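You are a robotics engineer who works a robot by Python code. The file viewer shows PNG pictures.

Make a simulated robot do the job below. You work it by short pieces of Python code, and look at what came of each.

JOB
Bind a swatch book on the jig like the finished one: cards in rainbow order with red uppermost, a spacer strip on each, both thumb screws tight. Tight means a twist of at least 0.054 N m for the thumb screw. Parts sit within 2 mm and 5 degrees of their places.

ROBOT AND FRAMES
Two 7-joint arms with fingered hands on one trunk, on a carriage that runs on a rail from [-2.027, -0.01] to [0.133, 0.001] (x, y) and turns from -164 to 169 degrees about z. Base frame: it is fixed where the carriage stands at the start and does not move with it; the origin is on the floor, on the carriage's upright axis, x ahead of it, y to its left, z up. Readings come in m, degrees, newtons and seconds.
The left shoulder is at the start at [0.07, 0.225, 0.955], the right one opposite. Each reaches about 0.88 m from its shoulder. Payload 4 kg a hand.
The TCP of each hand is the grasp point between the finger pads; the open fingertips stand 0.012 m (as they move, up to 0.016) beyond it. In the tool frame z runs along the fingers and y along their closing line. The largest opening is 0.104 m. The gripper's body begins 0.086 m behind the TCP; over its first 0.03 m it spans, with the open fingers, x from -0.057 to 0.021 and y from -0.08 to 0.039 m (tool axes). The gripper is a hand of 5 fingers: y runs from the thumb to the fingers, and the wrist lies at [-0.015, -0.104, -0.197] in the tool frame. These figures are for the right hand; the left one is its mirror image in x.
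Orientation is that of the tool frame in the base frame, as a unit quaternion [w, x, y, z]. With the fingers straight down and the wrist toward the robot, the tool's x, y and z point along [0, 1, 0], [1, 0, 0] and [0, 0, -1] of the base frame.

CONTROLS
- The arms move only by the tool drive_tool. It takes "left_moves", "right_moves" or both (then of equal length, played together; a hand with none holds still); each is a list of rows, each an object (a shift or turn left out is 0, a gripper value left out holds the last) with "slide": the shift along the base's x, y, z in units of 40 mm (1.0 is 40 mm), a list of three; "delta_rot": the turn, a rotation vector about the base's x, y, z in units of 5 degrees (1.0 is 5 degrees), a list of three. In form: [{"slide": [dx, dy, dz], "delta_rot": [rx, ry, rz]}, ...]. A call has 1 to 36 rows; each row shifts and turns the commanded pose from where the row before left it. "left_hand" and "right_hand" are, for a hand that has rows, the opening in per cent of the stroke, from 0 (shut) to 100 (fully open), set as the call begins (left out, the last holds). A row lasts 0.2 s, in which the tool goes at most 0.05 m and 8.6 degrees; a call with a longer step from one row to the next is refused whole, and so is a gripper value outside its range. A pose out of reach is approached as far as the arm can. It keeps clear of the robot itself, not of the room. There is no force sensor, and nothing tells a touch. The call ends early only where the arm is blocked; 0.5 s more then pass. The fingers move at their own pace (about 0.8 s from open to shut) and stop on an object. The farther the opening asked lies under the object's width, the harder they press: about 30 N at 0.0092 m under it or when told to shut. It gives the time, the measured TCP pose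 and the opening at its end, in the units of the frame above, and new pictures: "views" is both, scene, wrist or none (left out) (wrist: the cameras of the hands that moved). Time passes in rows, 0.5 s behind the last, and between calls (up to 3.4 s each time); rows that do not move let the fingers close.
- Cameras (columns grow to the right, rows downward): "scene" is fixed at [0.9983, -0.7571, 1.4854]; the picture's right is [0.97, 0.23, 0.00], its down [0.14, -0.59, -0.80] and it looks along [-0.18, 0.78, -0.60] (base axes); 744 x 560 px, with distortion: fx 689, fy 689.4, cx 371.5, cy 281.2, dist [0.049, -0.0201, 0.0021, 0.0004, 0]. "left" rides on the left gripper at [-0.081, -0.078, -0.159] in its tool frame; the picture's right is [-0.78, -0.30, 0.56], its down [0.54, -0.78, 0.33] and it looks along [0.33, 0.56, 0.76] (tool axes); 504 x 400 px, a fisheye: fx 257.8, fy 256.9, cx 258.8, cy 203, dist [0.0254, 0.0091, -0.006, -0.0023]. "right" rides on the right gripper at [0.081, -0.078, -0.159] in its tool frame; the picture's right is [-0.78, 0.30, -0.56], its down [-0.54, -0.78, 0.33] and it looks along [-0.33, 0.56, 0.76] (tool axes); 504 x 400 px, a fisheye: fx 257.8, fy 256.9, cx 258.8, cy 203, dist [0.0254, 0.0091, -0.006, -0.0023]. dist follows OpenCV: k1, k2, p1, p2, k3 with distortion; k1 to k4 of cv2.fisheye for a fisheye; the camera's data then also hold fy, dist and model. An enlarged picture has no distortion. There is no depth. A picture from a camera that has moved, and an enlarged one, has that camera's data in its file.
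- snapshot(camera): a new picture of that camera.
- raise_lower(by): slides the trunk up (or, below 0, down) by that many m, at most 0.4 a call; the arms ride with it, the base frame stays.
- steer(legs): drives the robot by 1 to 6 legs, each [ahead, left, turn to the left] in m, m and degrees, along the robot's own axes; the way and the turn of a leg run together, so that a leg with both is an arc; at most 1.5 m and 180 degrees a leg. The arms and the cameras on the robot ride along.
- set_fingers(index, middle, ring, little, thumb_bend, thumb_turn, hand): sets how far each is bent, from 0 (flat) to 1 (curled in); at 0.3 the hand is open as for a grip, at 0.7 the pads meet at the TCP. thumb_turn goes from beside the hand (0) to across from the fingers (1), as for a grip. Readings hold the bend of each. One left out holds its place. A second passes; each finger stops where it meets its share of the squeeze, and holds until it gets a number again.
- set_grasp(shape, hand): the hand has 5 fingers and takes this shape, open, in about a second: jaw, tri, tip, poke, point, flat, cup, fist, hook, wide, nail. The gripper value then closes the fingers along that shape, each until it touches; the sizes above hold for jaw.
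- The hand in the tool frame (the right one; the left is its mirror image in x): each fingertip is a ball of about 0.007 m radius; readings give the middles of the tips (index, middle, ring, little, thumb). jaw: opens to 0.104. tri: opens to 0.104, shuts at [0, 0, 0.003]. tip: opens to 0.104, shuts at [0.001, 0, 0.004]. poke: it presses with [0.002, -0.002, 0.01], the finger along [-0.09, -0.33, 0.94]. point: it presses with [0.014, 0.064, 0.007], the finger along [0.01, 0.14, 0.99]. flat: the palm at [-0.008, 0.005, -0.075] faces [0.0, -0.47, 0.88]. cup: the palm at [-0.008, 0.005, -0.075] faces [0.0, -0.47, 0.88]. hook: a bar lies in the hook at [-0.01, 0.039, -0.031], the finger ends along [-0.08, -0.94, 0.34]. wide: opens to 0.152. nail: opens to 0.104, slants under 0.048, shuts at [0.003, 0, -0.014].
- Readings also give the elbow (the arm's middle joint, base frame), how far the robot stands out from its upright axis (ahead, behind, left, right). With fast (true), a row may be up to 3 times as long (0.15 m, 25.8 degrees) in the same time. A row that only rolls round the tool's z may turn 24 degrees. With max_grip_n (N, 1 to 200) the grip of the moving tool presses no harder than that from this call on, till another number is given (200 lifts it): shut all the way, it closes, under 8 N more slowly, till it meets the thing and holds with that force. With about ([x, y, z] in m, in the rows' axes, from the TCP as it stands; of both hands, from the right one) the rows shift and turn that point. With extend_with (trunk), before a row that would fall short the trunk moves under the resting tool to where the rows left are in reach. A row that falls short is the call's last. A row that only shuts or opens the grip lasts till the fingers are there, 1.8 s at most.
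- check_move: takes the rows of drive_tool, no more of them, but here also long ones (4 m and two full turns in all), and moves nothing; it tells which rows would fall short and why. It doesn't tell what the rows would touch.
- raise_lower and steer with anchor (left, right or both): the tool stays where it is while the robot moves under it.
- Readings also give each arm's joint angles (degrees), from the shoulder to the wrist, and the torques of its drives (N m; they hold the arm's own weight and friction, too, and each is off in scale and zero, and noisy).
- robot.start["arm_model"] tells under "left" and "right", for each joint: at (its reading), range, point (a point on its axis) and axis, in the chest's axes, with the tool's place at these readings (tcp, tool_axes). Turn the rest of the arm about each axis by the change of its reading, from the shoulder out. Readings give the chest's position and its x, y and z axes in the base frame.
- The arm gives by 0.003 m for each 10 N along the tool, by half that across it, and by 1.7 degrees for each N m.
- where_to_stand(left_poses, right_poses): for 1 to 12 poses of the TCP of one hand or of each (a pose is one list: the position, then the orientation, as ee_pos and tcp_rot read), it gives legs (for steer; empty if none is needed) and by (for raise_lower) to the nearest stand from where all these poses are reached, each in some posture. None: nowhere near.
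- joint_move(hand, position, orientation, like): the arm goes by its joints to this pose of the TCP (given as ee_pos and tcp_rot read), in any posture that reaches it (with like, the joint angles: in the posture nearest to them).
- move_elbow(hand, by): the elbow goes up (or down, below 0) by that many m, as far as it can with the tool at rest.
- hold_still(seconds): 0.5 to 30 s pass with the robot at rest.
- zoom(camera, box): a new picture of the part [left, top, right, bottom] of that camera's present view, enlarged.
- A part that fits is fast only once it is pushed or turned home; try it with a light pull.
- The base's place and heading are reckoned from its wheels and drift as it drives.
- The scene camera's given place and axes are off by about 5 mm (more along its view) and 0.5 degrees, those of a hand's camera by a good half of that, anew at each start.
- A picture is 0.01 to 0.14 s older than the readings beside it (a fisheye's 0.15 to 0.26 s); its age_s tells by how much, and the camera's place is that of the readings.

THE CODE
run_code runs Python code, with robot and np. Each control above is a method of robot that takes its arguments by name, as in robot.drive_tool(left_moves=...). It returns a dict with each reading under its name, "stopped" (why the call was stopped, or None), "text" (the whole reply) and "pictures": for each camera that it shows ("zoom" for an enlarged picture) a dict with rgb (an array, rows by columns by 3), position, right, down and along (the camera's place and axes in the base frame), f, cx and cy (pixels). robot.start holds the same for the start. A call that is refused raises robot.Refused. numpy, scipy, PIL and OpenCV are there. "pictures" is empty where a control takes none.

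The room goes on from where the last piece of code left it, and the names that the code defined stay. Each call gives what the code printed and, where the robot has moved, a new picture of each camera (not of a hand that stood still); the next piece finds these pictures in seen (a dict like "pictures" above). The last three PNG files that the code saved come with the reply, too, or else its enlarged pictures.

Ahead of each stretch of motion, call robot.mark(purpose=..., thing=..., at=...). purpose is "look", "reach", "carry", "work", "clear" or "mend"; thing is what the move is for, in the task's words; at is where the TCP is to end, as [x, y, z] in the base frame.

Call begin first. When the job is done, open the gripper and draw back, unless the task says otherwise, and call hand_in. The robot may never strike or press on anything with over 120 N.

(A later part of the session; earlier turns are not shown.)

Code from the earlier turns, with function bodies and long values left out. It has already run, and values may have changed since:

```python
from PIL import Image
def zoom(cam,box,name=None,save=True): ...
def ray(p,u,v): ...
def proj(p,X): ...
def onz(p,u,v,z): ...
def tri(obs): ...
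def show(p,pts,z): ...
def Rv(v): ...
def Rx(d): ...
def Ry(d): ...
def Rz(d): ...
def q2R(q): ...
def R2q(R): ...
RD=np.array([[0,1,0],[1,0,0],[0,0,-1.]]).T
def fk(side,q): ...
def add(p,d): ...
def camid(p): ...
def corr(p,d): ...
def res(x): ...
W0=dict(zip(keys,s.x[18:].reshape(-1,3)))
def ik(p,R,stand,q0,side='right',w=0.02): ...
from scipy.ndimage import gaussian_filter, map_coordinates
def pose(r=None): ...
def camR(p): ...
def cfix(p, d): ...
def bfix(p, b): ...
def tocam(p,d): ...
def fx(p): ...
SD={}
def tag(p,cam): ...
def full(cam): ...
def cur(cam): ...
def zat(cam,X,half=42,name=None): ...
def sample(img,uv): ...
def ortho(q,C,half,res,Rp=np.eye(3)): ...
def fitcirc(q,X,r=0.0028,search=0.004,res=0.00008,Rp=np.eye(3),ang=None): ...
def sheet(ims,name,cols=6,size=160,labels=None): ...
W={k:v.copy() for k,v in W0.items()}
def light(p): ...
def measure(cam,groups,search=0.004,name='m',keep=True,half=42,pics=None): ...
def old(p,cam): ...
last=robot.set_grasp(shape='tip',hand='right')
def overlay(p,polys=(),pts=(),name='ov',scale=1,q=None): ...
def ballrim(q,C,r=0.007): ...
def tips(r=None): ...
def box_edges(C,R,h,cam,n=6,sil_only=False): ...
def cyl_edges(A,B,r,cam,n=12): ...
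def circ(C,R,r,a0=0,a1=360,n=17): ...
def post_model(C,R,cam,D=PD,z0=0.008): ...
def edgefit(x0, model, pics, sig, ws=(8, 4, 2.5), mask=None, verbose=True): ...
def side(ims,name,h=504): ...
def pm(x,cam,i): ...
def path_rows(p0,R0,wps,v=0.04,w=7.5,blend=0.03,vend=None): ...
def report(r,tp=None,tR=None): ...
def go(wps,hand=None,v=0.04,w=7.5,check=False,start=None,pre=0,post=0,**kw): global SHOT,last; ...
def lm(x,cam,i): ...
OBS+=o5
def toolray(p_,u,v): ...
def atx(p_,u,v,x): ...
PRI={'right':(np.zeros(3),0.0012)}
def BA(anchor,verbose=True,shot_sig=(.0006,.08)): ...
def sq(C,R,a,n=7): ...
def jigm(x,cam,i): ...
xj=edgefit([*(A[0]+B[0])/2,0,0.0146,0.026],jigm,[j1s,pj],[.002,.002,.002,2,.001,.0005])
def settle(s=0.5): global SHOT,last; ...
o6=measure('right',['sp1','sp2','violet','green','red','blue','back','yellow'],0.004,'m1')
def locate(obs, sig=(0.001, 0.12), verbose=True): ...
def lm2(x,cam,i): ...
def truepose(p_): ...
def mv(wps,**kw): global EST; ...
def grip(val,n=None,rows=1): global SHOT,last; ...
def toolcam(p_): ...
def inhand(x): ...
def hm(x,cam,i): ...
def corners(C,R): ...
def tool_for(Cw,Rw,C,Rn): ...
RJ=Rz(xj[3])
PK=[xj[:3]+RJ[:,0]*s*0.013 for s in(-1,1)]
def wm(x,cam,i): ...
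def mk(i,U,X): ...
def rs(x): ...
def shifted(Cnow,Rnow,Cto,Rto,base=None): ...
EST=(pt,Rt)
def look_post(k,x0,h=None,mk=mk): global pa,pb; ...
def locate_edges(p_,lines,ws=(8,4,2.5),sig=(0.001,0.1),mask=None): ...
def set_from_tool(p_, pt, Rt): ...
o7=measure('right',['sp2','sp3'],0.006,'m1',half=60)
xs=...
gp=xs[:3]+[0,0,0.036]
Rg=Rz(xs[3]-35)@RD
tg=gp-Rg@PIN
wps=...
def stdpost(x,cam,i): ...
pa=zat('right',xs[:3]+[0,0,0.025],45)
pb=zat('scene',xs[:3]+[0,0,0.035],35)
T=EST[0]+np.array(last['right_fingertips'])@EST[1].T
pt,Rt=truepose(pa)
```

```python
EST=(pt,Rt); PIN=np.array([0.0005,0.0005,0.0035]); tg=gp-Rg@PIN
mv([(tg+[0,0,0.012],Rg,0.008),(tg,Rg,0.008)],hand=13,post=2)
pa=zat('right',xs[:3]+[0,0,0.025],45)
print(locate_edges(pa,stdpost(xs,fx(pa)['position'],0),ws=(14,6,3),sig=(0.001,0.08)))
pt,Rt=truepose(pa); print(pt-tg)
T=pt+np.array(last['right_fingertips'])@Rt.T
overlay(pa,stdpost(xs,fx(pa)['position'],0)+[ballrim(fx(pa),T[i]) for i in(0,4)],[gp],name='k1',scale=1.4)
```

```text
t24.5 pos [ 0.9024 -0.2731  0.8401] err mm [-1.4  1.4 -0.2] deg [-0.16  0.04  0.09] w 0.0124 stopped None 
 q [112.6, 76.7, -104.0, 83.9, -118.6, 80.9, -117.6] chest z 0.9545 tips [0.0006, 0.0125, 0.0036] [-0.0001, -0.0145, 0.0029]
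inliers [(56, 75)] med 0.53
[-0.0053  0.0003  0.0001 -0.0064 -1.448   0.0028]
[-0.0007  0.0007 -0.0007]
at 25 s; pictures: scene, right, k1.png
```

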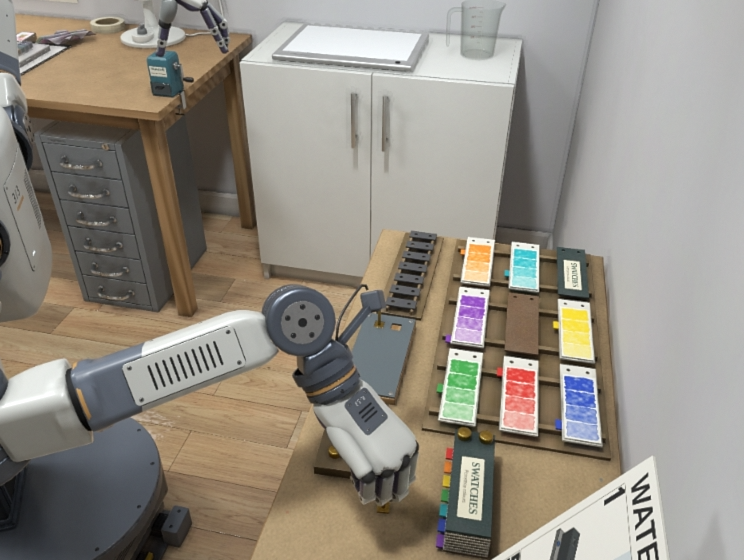

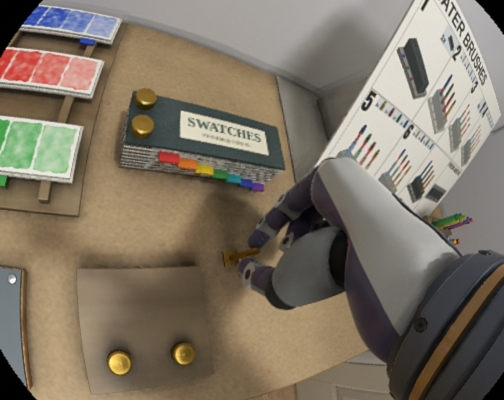

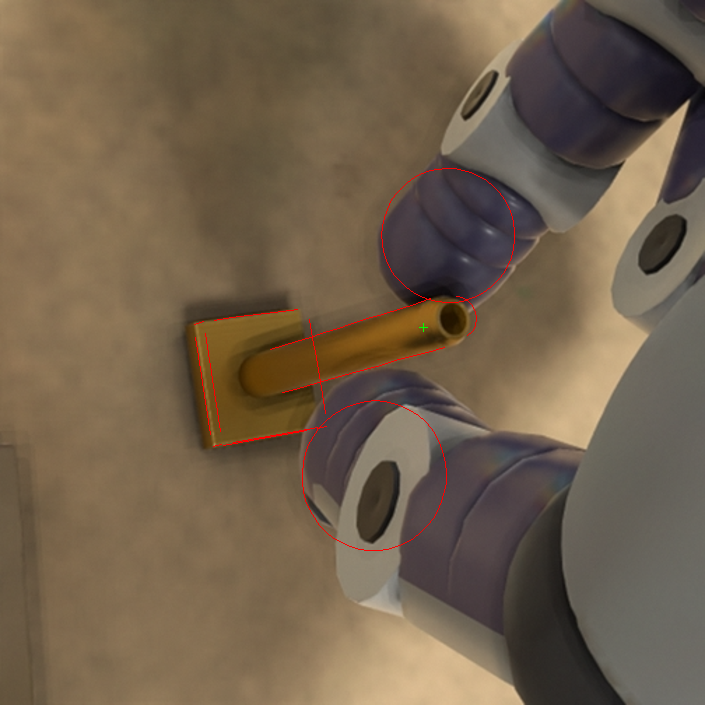

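```python
def edgefit(x0,model,pics,sig,ws=(8,4,2.5),mask=None,verbose=True,xinit=None,thr=0.35):
    x0=np.array(x0,float); x=np.array(x0 if xinit is None else xinit,float); sig=np.array(sig,float); qs=[fx(p) if 'cam' in p else p for p in pics]
    gs=[gaussian_filter(np.sqrt(p['rgb'].astype(float)+4),(1,1,0)) for p in pics]
    for w in ws:
        T=[]
        for i,(q,g) in enumerate(zip(qs,gs)):
            pl=model(x,q['position'],i); U=[];N=[]
            for poly in pl:
                uv=proj(q,poly); t=np.gradient(uv,axis=0); t/=np.linalg.norm(t,axis=1)[:,None]+1e-9; U.append(uv); N.append(np.c_[-t[:,1],t[:,0]])
            U=np.vstack(U);N=np.vstack(N); s=np.arange(-w,w+.01,.25)
            pts=U[:,None]+N[:,None]*s[None,:,None]; d=0
            for k in range(3): d=d+(sample(g[...,k],(pts+N[:,None]).reshape(-1,2))-sample(g[...,k],(pts-N[:,None]).reshape(-1,2)))**2
            d=np.sqrt(d).reshape(len(U),-1); j=np.argmax(d*np.exp(-.25*(s/w)**2),1); st=d[np.arange(len(U)),j]
            ok=(j>0)&(j<len(s)-1)&(st>thr)&(U[:,0]>3)&(U[:,1]>3)&(U[:,0]<g.shape[1]-3)&(U[:,1]<g.shape[0]-3)
            if mask: ok&=mask(i,U,np.vstack(pl))
            T.append((U+N*s[j][:,None],N,ok*np.minimum(st,1.5)/1.5))
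        def rs(y):
            r=[]
            for i,(q,(U,N,wt)) in enumerate(zip(qs,T)):
                Xs=np.vstack(model(y,q['position'],i))
                if len(Xs)!=len(U): r.append(np.full(len(U),3.)); continue
                r.append(((proj(q,Xs)-U)*N).sum(1))
            return np.concatenate(r)
        wt=np.concatenate([t[2] for t in T])
        for it in range(8):
            r0=rs(x); J=np.array([(rs(x+np.eye(len(x))[k]*sig[k]*0.01)-r0)/0.01 for k in range(len(x))]).T
            c=max(0.7,w/3*(0.7**it)); ww=wt/np.sqrt(1+(r0/c)**2)
            A=np.vstack([J*ww[:,None],np.eye(len(x))]); b=-np.r_[r0*ww,(x-x0)/sig]
            x=x+np.linalg.lstsq(A,b,rcond=None)[0]*sig
    r0=rs(x)
    if verbose: print('edges',[(int((t[2]>0).sum()),len(t[2])) for t in T],'med',np.median(np.abs(r0[wt>0])).round(2) if (wt>0).any() else None)
    return x
SD.pop(pa['shot'],None)
print(locate_edges(pa,stdpost(xs,fx(pa)['position'],0),ws=(20,12,6,3),sig=(0.001,0.08)))
pt,Rt=truepose(pa); print(pt-tg,'post in tool',Rt.T@(gp-pt))
T=pt+np.array(last['right_fingertips'])@Rt.T
overlay(pa,stdpost(xs,fx(pa)['position'],0)+[ballrim(fx(pa),T[i]) for i in(0,4)],[gp],name='k1',scale=1.4)
```

```text
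edges [(61, 75)] med 0.96
[-0.0007  0.0007 -0.0005  0.0351 -0.0505 -0.0116]
[-0.0015  0.0002  0.0008] post in tool [0.001  0.0019 0.0043]
at 25 s; pictures: k1.png
```

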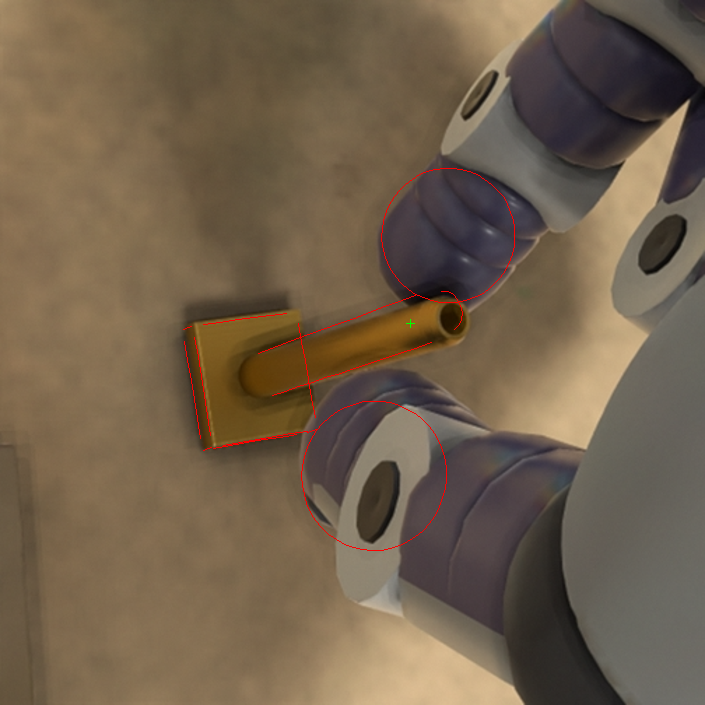

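```python
mv([(EST[0]+Rt@np.array([0.0005,0.0015,0]),None,0.002)])
grip(0,6)
pa=zat('right',xs[:3]+[0,0,0.025],45,'k1'); pb=zat('scene',xs[:3]+[0,0,0.02],25,'k2')
```

```text
t25.1 pos [ 0.905  -0.2748  0.8399] err mm [-0.3 -0.1 -0.4] deg [-0.1  -0.06  0.09] w 0.0141 stopped None 
 q [112.5, 76.5, -104.0, 83.2, -118.5, 80.7, -117.9] chest z 0.9545 tips [0.0008, 0.0128, 0.0044] [-0.0002, -0.0144, 0.0027]
t26.4 pos [ 0.9048 -0.2747  0.8399] err mm [-0.5  0.  -0.4] deg [-0.1  -0.06  0.09] w 0.0018 stopped None 
 q [112.5, 76.5, -104.0, 83.3, -118.5, 80.7, -117.9] chest z 0.9545 tips [0.0013, 0.0073, 0.004] [0.0, -0.0073, 0.003]
at 26 s; pictures: scene, right, k1.png, k2.png
```

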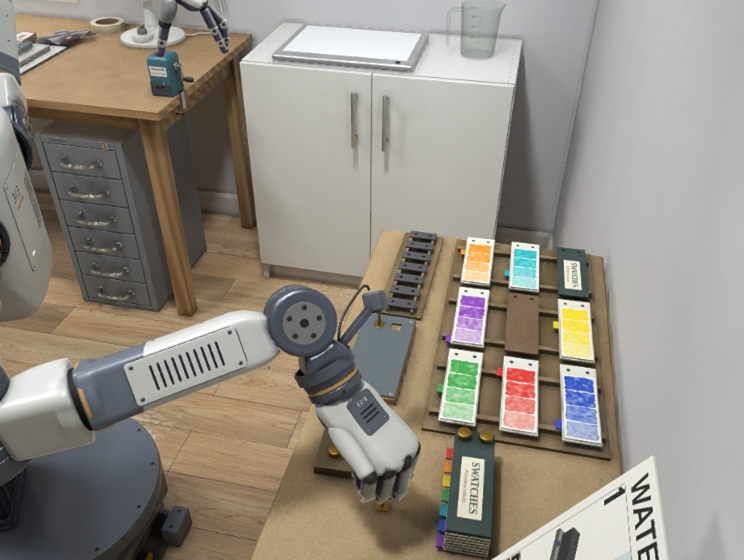

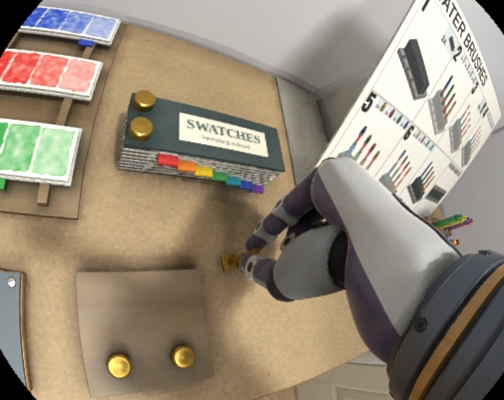

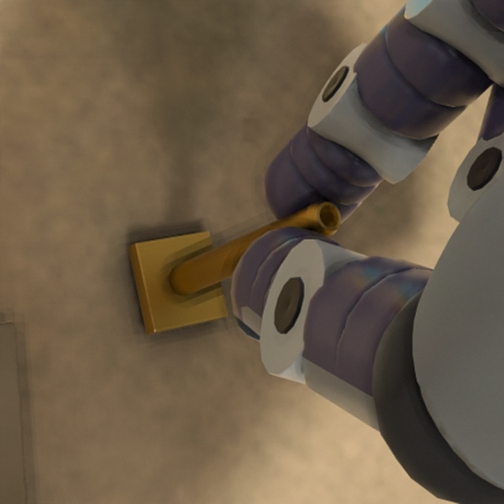

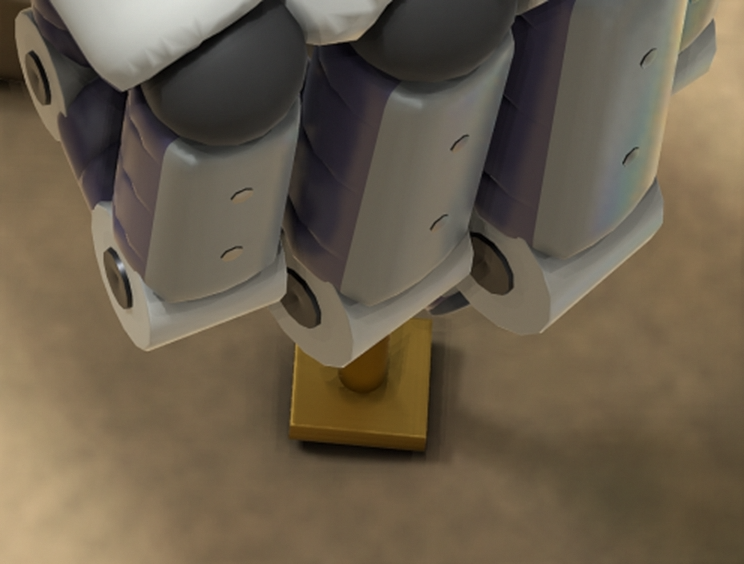

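```python
def wm2(x,cam,i): return post_model(x[:3],Rv(np.radians(x[3:6]))@Rz(xs[3]),cam,z0=0.005)
def mk2(i,U,X):
    s=X[:,2]-xs[2]
    return (s<0.0045) if i==1 else np.ones(len(U),bool)
x0=np.r_[xs[:3]+[-0.0005,0,0.0005],0,0,0]
xw=edgefit(x0,wm2,[pa,pb],[.002,.002,.001,4,4,3],ws=(14,8,4,2.5),mask=mk2); print(xw)
side([overlay(p_,wm2(xw,fx(p_)['position'],0),name=None) for p_ in (pa,pb)],'k2',h=620)
```

```text
edges [(56, 75), (34, 75)] med 0.62
[ 0.9028 -0.2742  0.8011  0.8719  3.0809  1.4379]
at 26 s; pictures: k2.png
```

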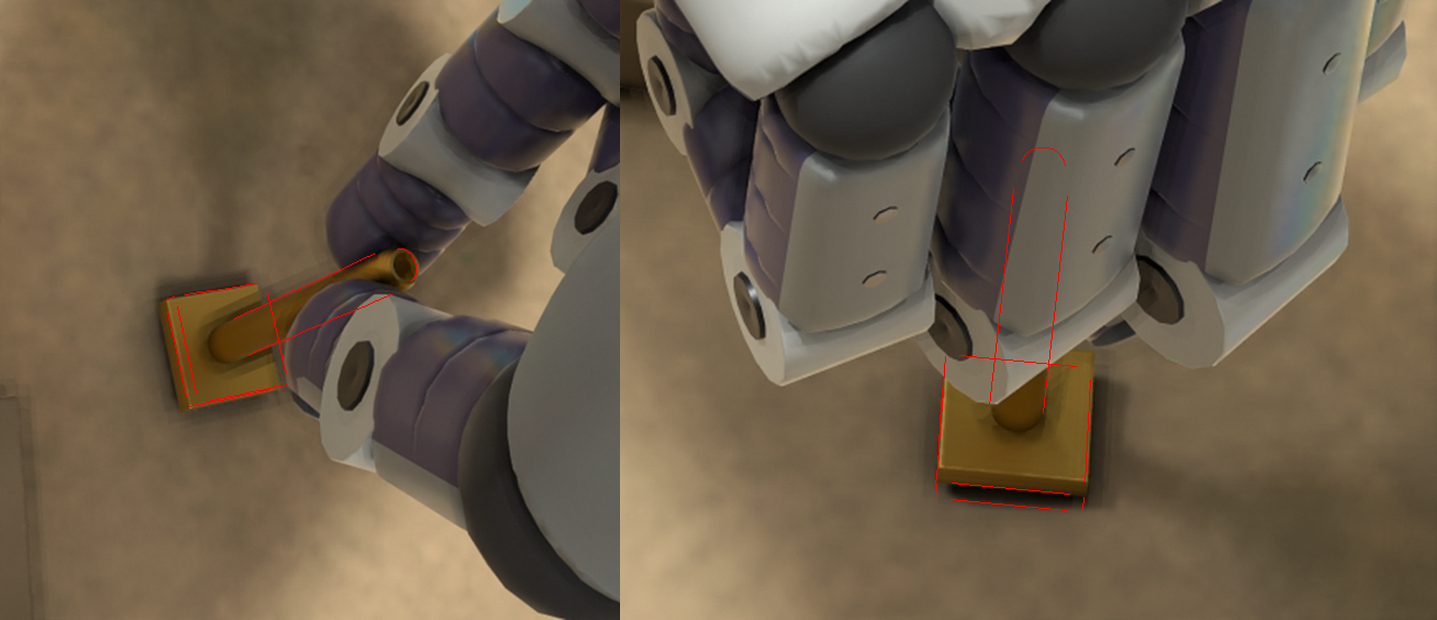

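```python
Cw=np.array([0.9028,-0.2733,0.8022]); Rw=Rv(np.radians([1,3,1]))@Rz(xs[3])
tp,tR=shifted(Cw,Rw,PK[1]+[0,0,0.007],RJ)
robot.mark(purpose='carry',thing='second post',at=(tp-[0,0,0.01]).round(4).tolist())
mv([(EST[0]+[0,0,0.025],None,0.015),(EST[0]+[-0.004,0.03,0.045],None),(tp+[0.004,-0.03,0.022],tR),(tp,tR,0.015)],post=2)
look_post(1,None)
x0=np.r_[PK[1]+[0,0,0.007],0,0,0]
side([overlay(p_,wm(x0,fx(p_)['position'],0)+jigm(xj,0,0),name=None) for p_ in (pa,pb)],'k2',h=620)
side([Image.fromarray(p_['rgb']) for p_ in (pa,pb)],'k3',h=564)
```

```text
t29.6 pos [0.857  0.0295 0.8608] err mm [-1.1 -0.  -0.3] deg [0.01 0.05 0.39] w 0.0027 stopped None 
 q [109.8, 38.5, -104.6, 81.0, -113.7, 99.3, -78.7] chest z 0.9538 tips [0.0006, 0.0064, 0.0049] [0.0, -0.0092, 0.0019]
at 30 s; pictures: scene, right, k2.png, k3.png
```

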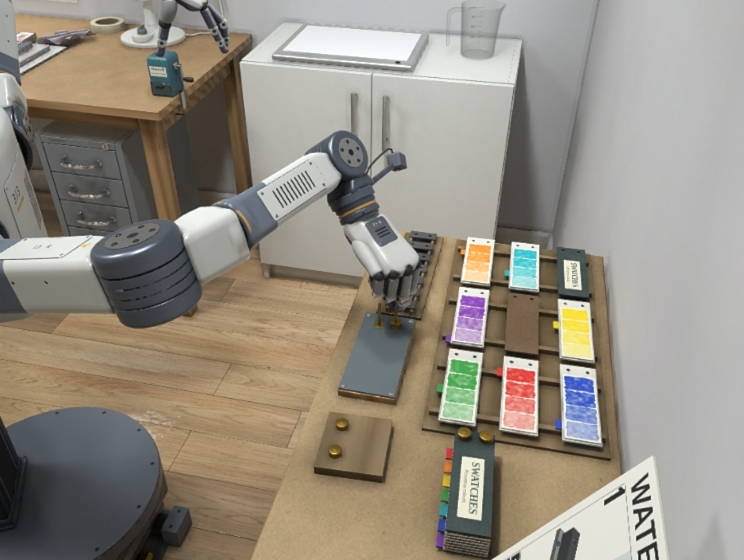

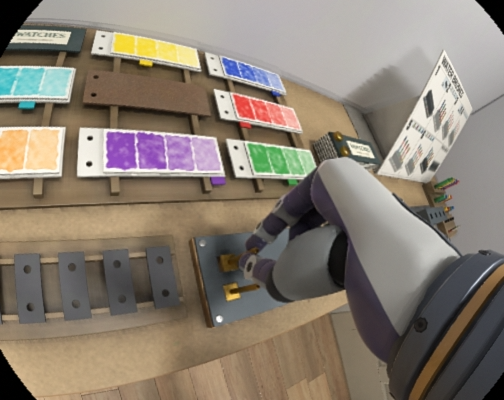

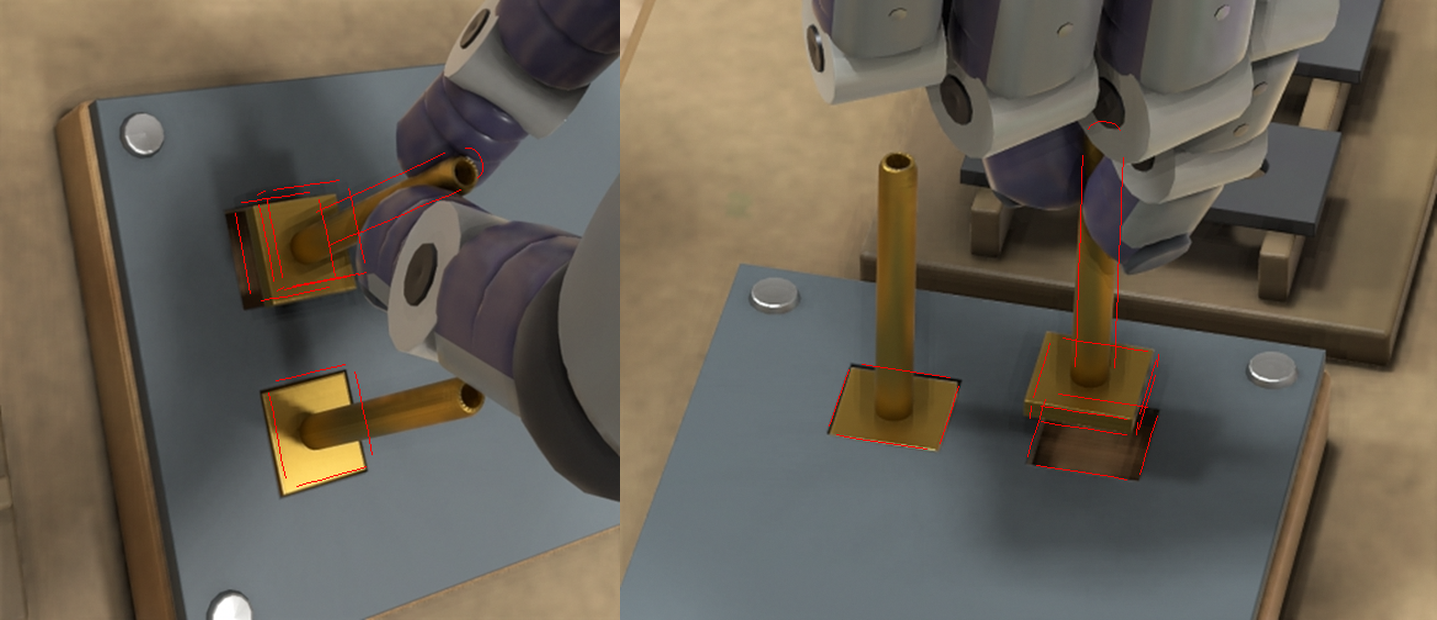

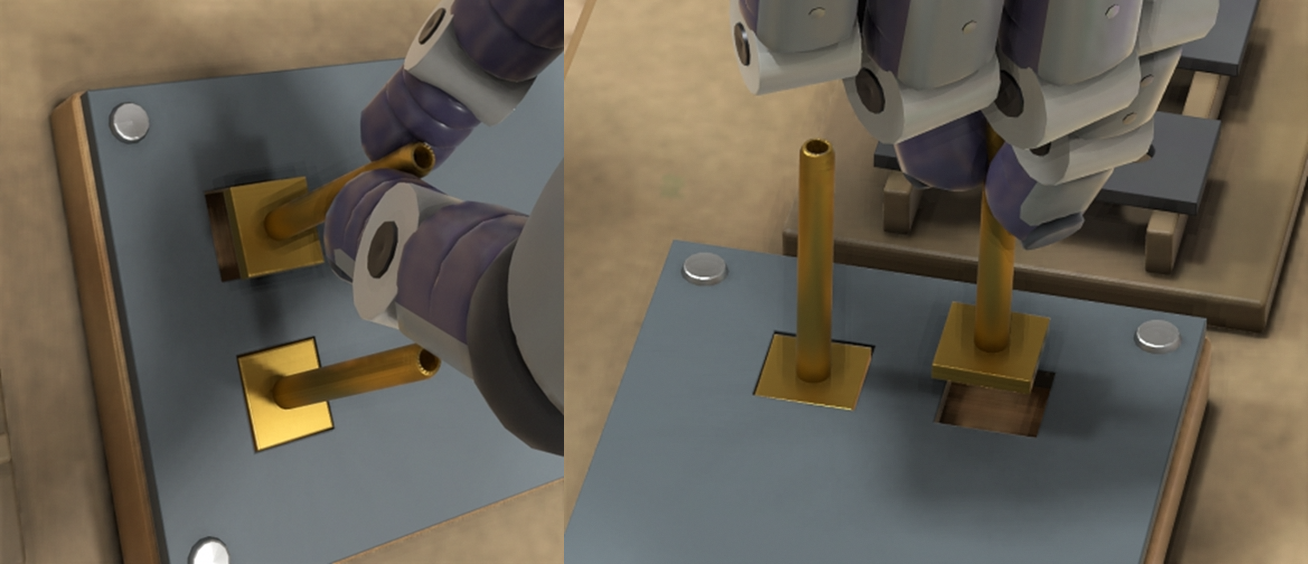

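```python
o8=measure('right',['sp1','sp2','sp3','sp4','violet','green','red','blue','back','yellow'],0.004,'m1'); locate(o8)
def mk(i,U,X):
    s=X[:,2]-x0[2]
    return (s<0.024) if i==1 else ~((s>0.012)&(s<0.040)&(X[:,0]<x0[0]))
x0=np.r_[PK[1]+[-0.001,0.001,0.007],0,0,0]
xw=edgefit(x0,wm,[pa,pb],[.002,.002,.002,3,3,3],ws=(10,6,4,2.5),mask=mk); print(xw,'vs pocket mm',(xw[:3]-PK[1])*1e3)
side([overlay(p_,wm(xw,fx(p_)['position'],0)+jigm(xj,0,0),name=None) for p_ in (pa,pb)],'k2',h=620)
pt,Rt=truepose(pa); print(pt-EST[0],pt-pose()[0])
```

```text
shot corr world mm [ 1.43 -1.24  0.17] deg [-0.08  0.   -0.36] rms 0.82
edges [(61, 75), (51, 75)] med 0.53
[ 0.8566  0.0311  0.8227  1.3178  0.8984 -0.1069] vs pocket mm [-1.0637  0.6646  6.8546]
[-0.0019 -0.0005  0.0004] [-0.0008 -0.0005  0.0006]
at 30 s; pictures: m1.png, k2.png
```

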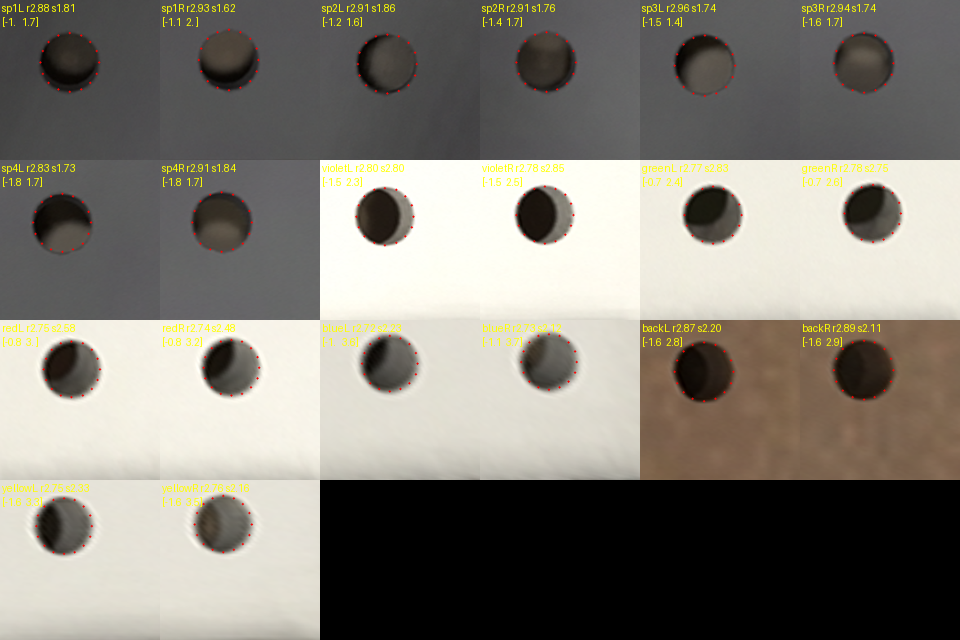

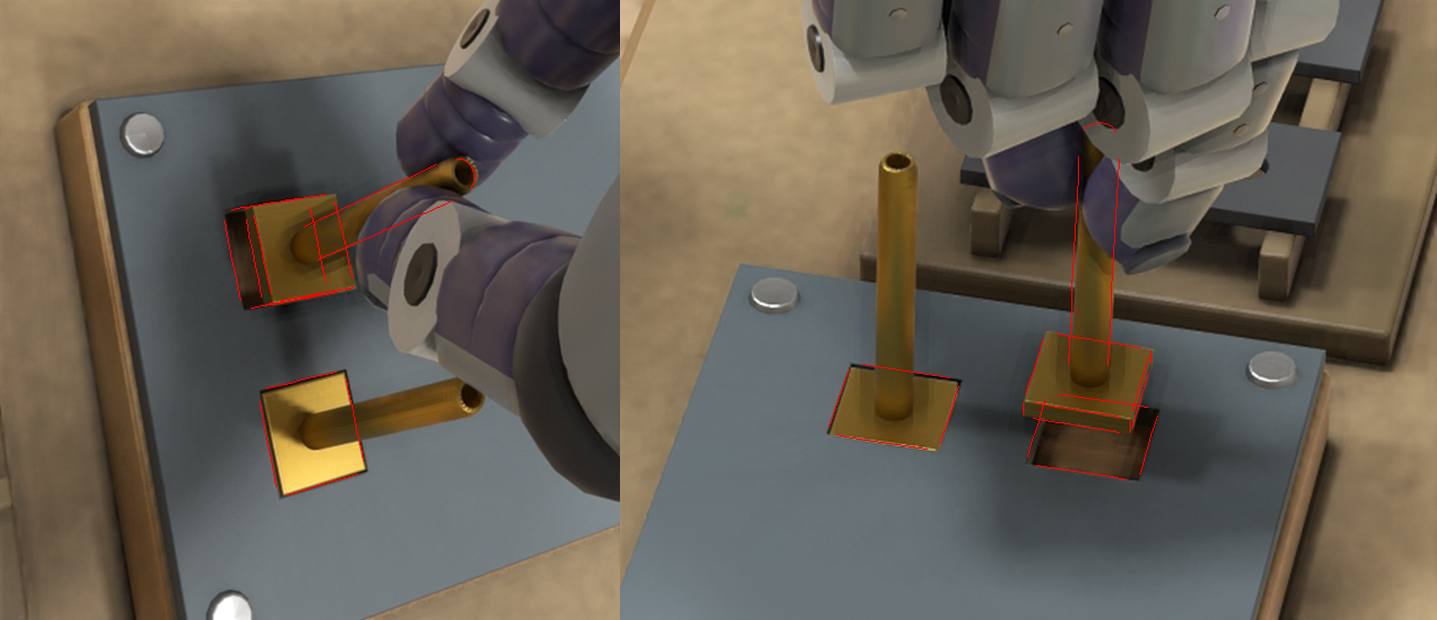

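```python
CALSHOTS=[o6,o8]; PA8=pa
EST=(pt,Rt)
Rw=Rv(np.radians(xw[3:6]))@RJ
tp,tR=shifted(xw[:3],Rw,PK[1]+[0,0,0.0008],RJ)
mv([(tp,tR,0.003)],post=2)
look_post(1,None)
o9=measure('right',['sp1','sp2','sp3','violet','green'],0.004,'m1'); locate(o9)
x0=np.r_[PK[1]+[0,0,0.0008],0,0,0]
xw=edgefit(x0,wm,[pa,pb],[.002,.002,.002,3,3,3],ws=(8,6,4,2.5),mask=mk); print(xw,'vs pocket mm',(xw[:3]-PK[1])*1e3)
side([overlay(p_,wm(xw,fx(p_)['position'],0)+jigm(xj,0,0),name=None) for p_ in (pa,pb)],'k2',h=620)
side([Image.fromarray(p_['rgb']) for p_ in (pa,pb)],'k3',h=564)
pt,Rt=truepose(pa); print(pt-EST[0],pt-pose()[0])
```

```text
t31.0 pos [0.8572 0.0303 0.8556] err mm [0.6 1.1 0.2] deg [-0.19 -0.53  0.03] w 0.0027 stopped None 
 q [109.5, 38.2, -105.4, 81.9, -115.3, 99.4, -77.7] chest z 0.9538 tips [0.0006, 0.0064, 0.0049] [0.0, -0.0092, 0.0019]
shot corr world mm [ 0.22 -0.66  0.84] deg [-0.05  0.17 -0.42] rms 0.8
edges [(63, 75), (52, 75)] med 0.55
[ 0.8579  0.0301  0.8169 -0.0674  0.024  -0.3875] vs pocket mm [ 0.2497 -0.2396  1.0181]
[ 0.0001 -0.      0.0005] [-0.0005 -0.0011  0.0004]
at 31 s; pictures: scene, right, m1.png, k2.png, k3.png
```

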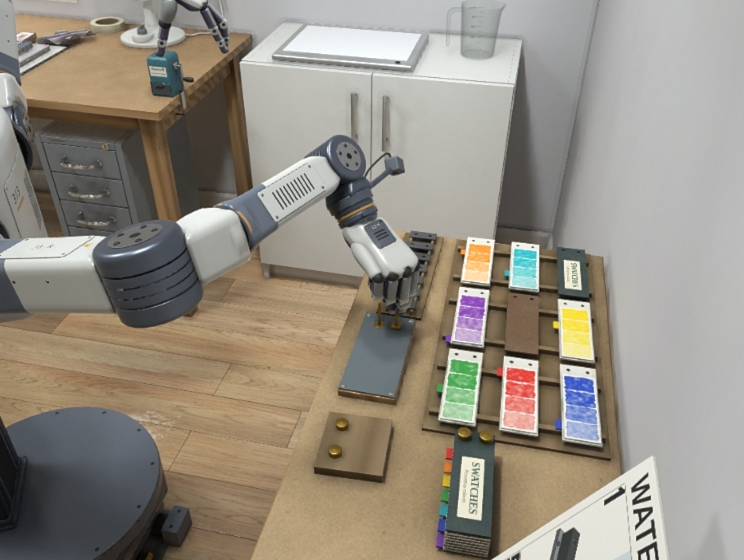

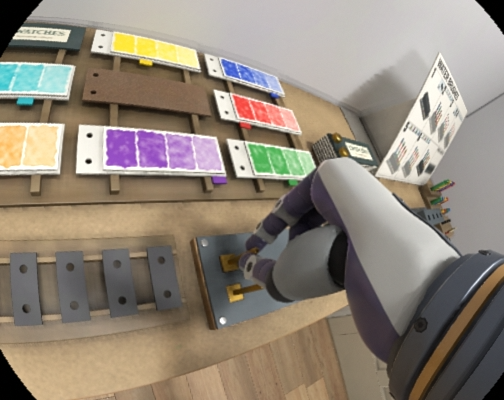

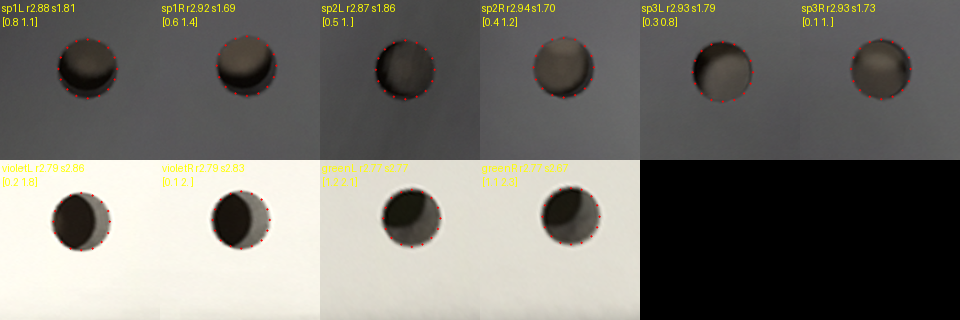

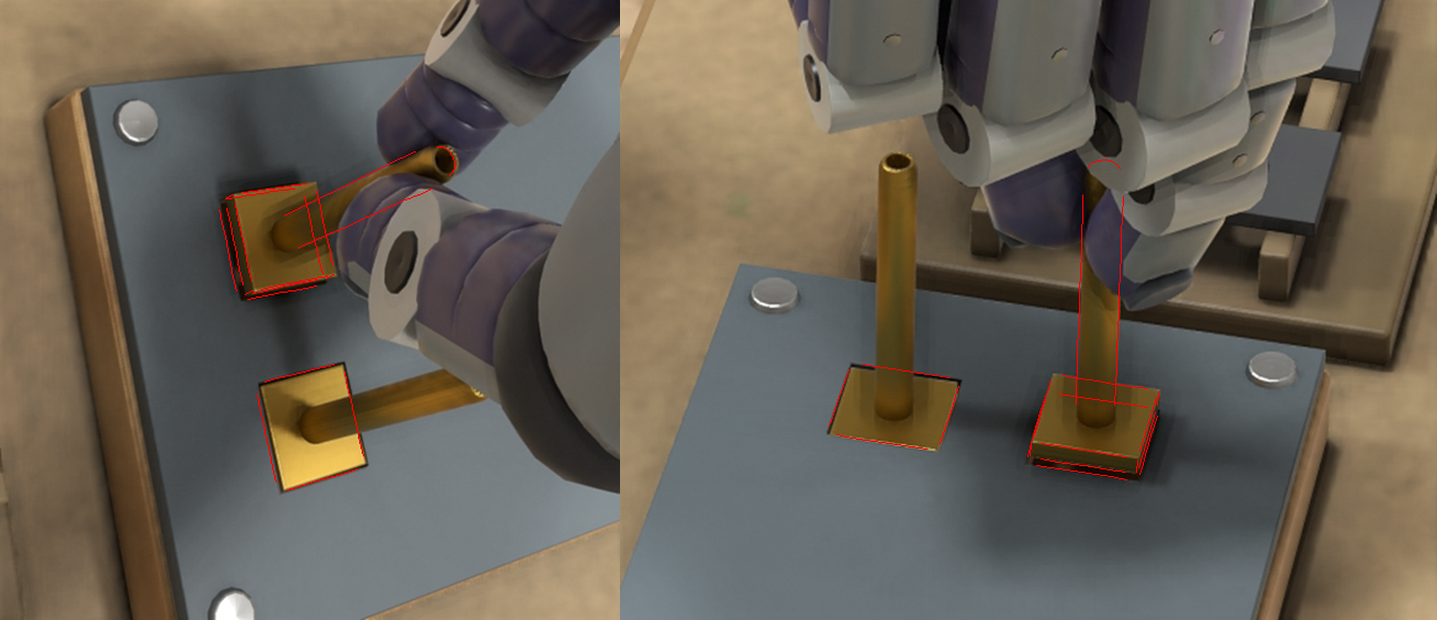

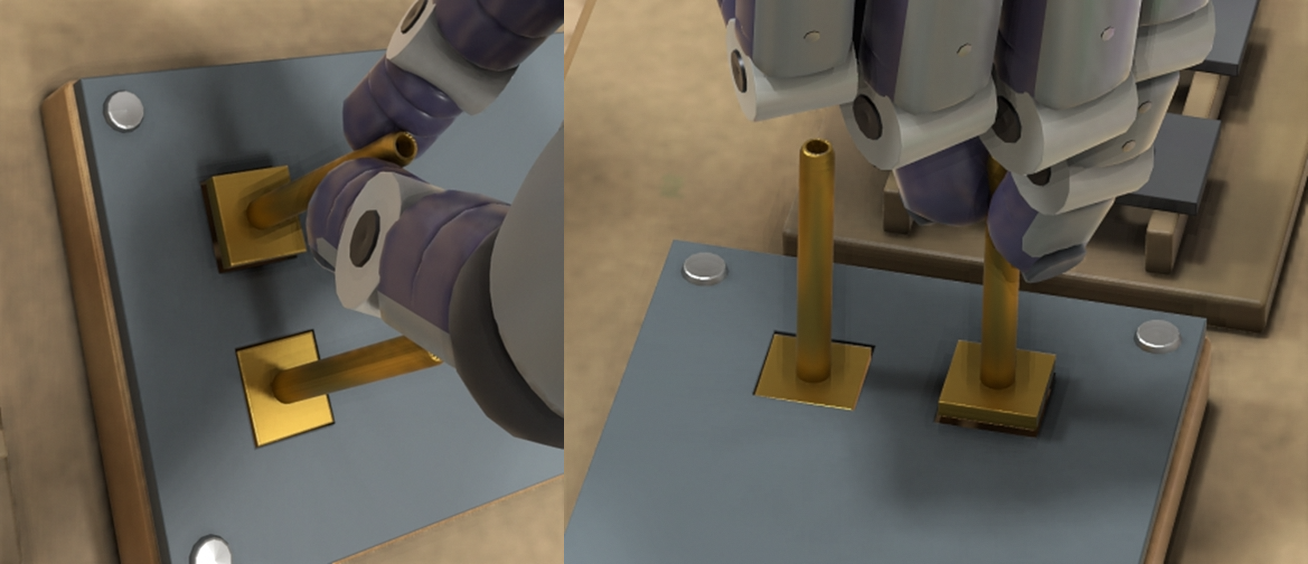

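```python
EST=(pt,Rt)
mv([(EST[0]+[-0.0002,0.00012,-0.0008],None,0.001),(EST[0]+[-0.0002,0.00012,-0.0039],None,0.0015)],post=1)
look_post(1,None)
side([Image.fromarray(p_['rgb']) for p_ in (pa,pb)],'k3',h=564)
```

```text
t32.0 pos [0.8574 0.0309 0.851 ] err mm [ 0.9  1.6 -1.1] deg [-0.16 -0.25  0.09] w 0.0027 stopped None 
 q [109.2, 38.2, -105.5, 82.0, -115.4, 99.2, -77.4] chest z 0.9538 tips [0.0006, 0.0064, 0.0049] [0.0, -0.0092, 0.0019]
at 32 s; pictures: scene, right, k3.png
```

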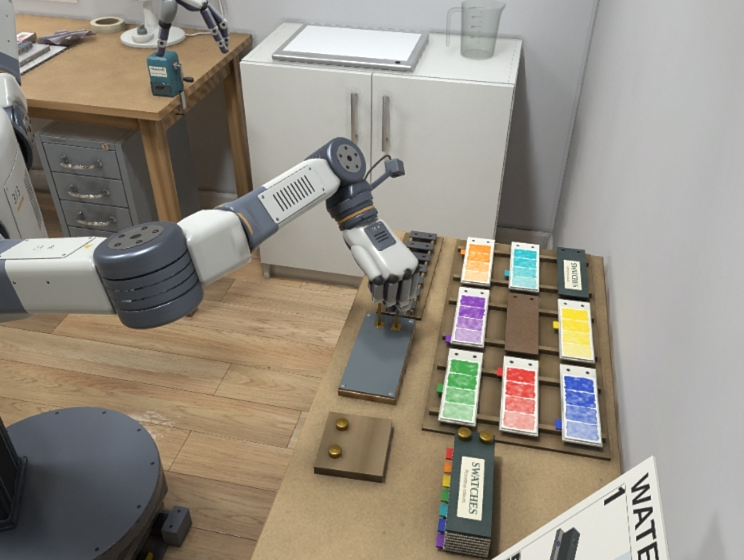

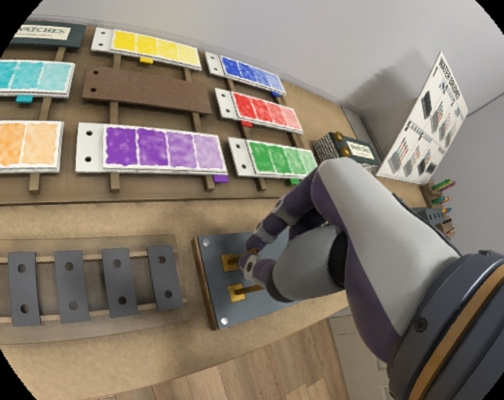

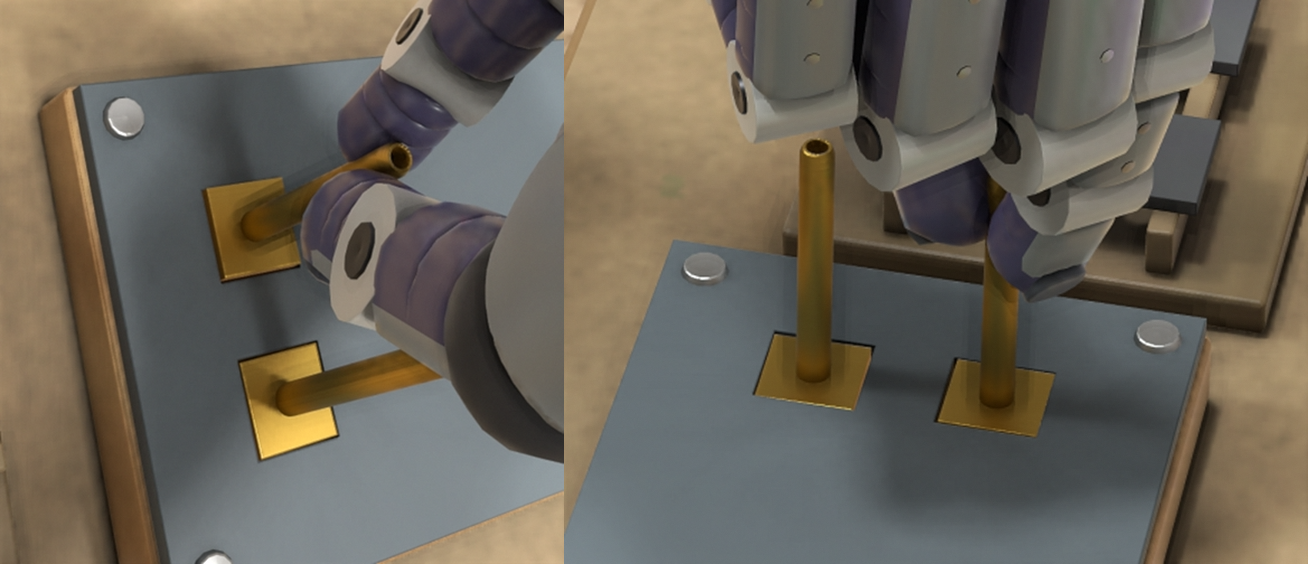

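```python
robot.mark(purpose='clear',thing='second post',at=[0.857,0.03,0.885])
mv([(EST[0]+[0,0,0.028],None,0.014)],hand=16,pre=1)
robot.mark(purpose='reach',thing='back cover',at=[1.043,0.085,0.822])
mv([([0.925,0.06,0.90],Rz(1.6)@RD)],hand=58,post=2)
pb=zat('scene',xj[:3]+[0,0,0.018],26,'k1')
o10=measure('right',['sp1','sp2','sp3','sp4','sp5','sp6','sp7','violet','orange','cyan','front','back','yellow'],0.004,'m1'); locate(o10)
```

```text
t33.8 pos [0.8586 0.0277 0.8804] err mm [ 2.1 -1.6  0.3] deg [-0.01 -0.29  0.35] w 0.0172 stopped None 
 q [111.4, 37.8, -104.6, 80.6, -114.3, 100.9, -79.9] chest z 0.9538 tips [0.0006, 0.0158, 0.0042] [-0.0001, -0.0168, 0.0029]
t35.5 pos [0.9263 0.0608 0.8996] err mm [ 1.3  0.8 -0.4] deg [-0.08 -0.24  0.34] w 0.0603 stopped None 
 q [108.8, 37.8, -98.8, 64.3, -107.7, 76.3, -125.7] chest z 0.9538 tips [-0.0005, 0.037, 0.0038] [0.0001, -0.0373, 0.0027]
shot corr world mm [ 1.5  -0.5  -0.19] deg [-0.21 -0.08 -0.56] rms 14.64
at 36 s; pictures: scene, right, k1.png, m1.png
```

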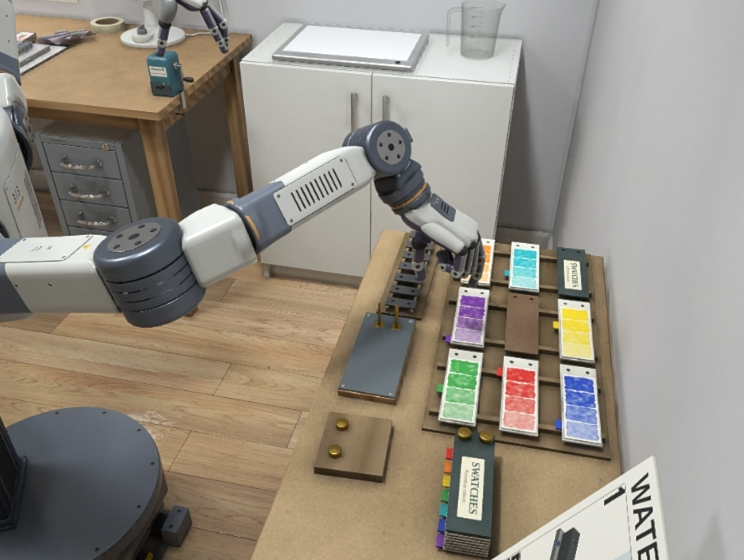

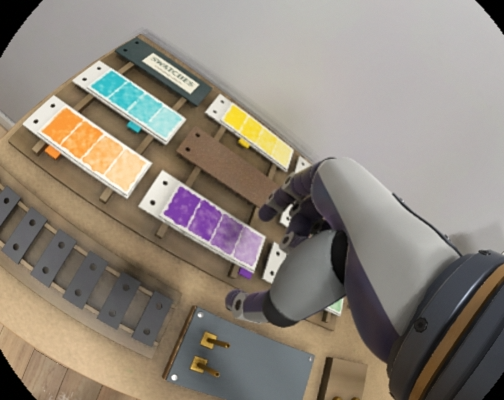

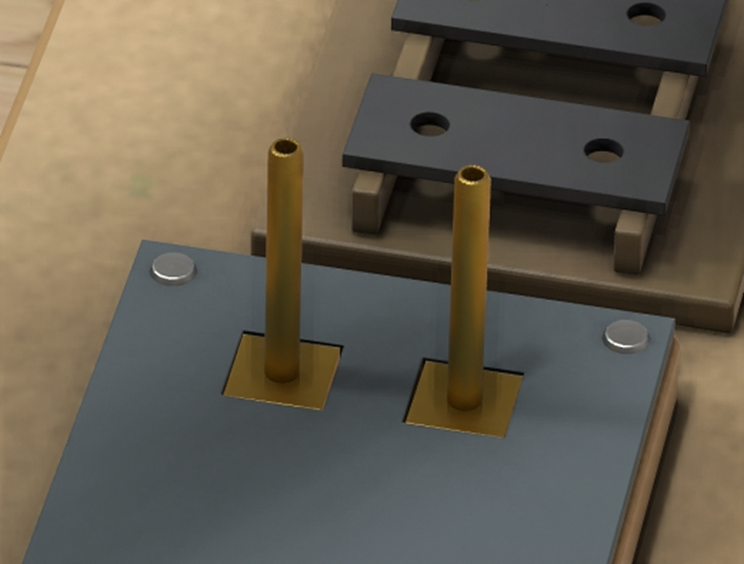

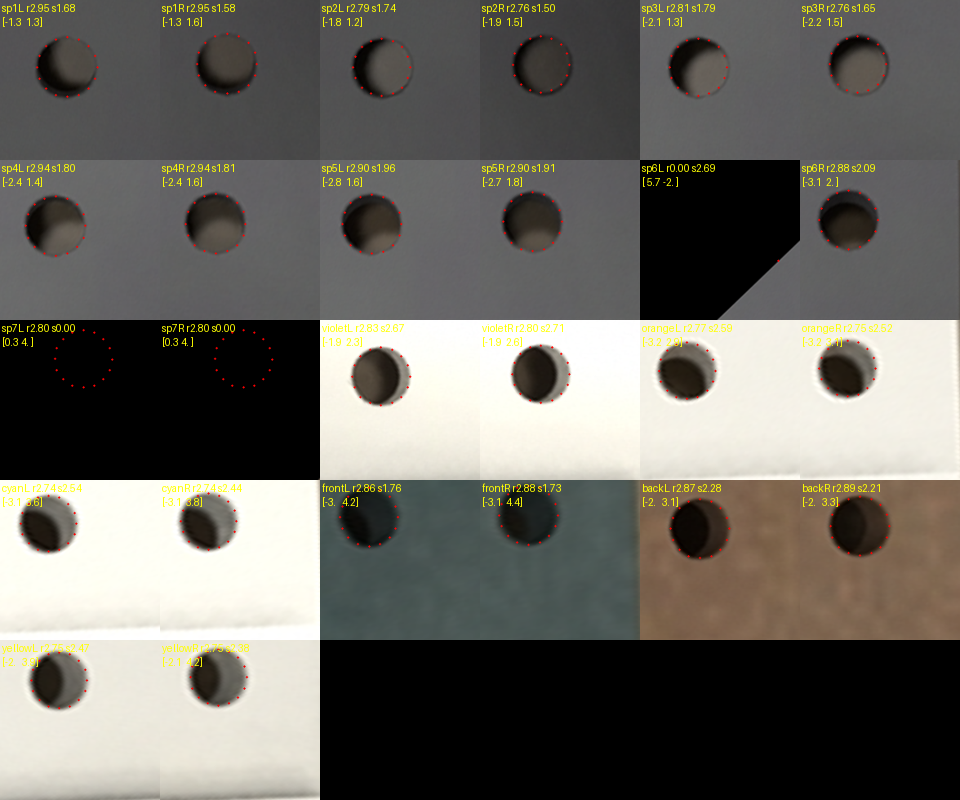

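```python
def inpic(q,X,r):
    uv=proj(q,X+np.array([[r,0,0],[-r,0,0],[0,r,0],[0,-r,0]])); H,Wd=q['rgb'].shape[:2]
    return (uv>3).all() and (uv[:,0]<Wd-3).all() and (uv[:,1]<H-3).all()
def measure(cam,groups,search=0.004,name='m',half=42):
    ims=[];lab=[];out=[]
    for g in groups:
        ks=[g+'L',g+'R'] if g+'L' in W else [g]; Xm=np.mean([W[k] for k in ks],0)
        if not inpic(fx(cur(cam)),Xm,0.02): continue
        p=zat(cam,Xm,half); q=fx(p)
        for k in ks:
            if not inpic(q,W[k],0.005): continue
            Xn,rr,s,vis=fitcirc(q,W[k],0.00283,search); ok=0.00255<rr<0.0031 and s>1.15
            if ok: out.append((k,light(p),*proj(q,Xn)[0]))
            ims.append(vis); lab.append('%s r%.2f s%.2f\n%s %s'%(k,rr*1e3,s,np.round((Xn-W[k])[:2]*1e3,1),'' if ok else 'BAD'))
    if name and ims: sheet(ims,name,labels=lab,cols=8,size=120)
    return out
o10=[o for o in o10 if o[0][:3] not in('sp6','sp7')]
OBS=[o for o in OBS if o[1]['shot']!=('right',3)]+o6+o8+o9+o10+o7
PRI['right']=(np.zeros(3),0.002)
Wold={k:v.copy() for k,v in W.items()}
BA(1,shot_sig=(.0007,.12))
print('shift',W['sp1L']-Wold['sp1L'],W['redL']-Wold['redL'])
```

```text
rms 0.36017663865000765
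scene [-1.11 -3.2  -2.28] [ 0.63  0.37 -0.3 ] sd [1.66 0.87 1.26]
right [ 0.04 -2.13  2.55] [-0.03 -0.07  0.25] sd [0.62 0.77 0.83]
left [-3.2  -2.18 -3.19] [-0.17 -0.01  0.18] sd [1.41 1.3  1.39]
stand 0 [ 0.05 -0.94  0.04] -0.02
('left', 0) [-0.15 -0.11 -0.15] [-0.03 -0.    0.03]
('right', 0) [-0.09  0.11  0.11] [ 0.01 -0.07  0.02]
('right', 1) [-0.34 -0.87 -0.17] [ 0.11 -0.17 -0.16]
('right', 5) [ 0.3   0.18 -0.03] [-0.01 -0.09 -0.06]
('right', 11) [-0.5   0.21  0.05] [0.07 0.05 0.1 ]
('right', 18) [ 0.06 -0.46  0.24] [0.01 0.03 0.  ]
('right', 19) [ 0.12  0.8  -0.86] [-0.09  0.05  0.  ]
('right', 22) [ 0.45 -0.24  0.96] [-0.1   0.19  0.11]
greenL [ 0.9552 -0.0104  0.8177] sp1L [0.8415 0.0896 0.8166]
shift [ 0.0007  0.001  -0.0006] [ 0.0005  0.0006 -0.0005]
at 36 s; pictures: none, as the robot has not moved
```

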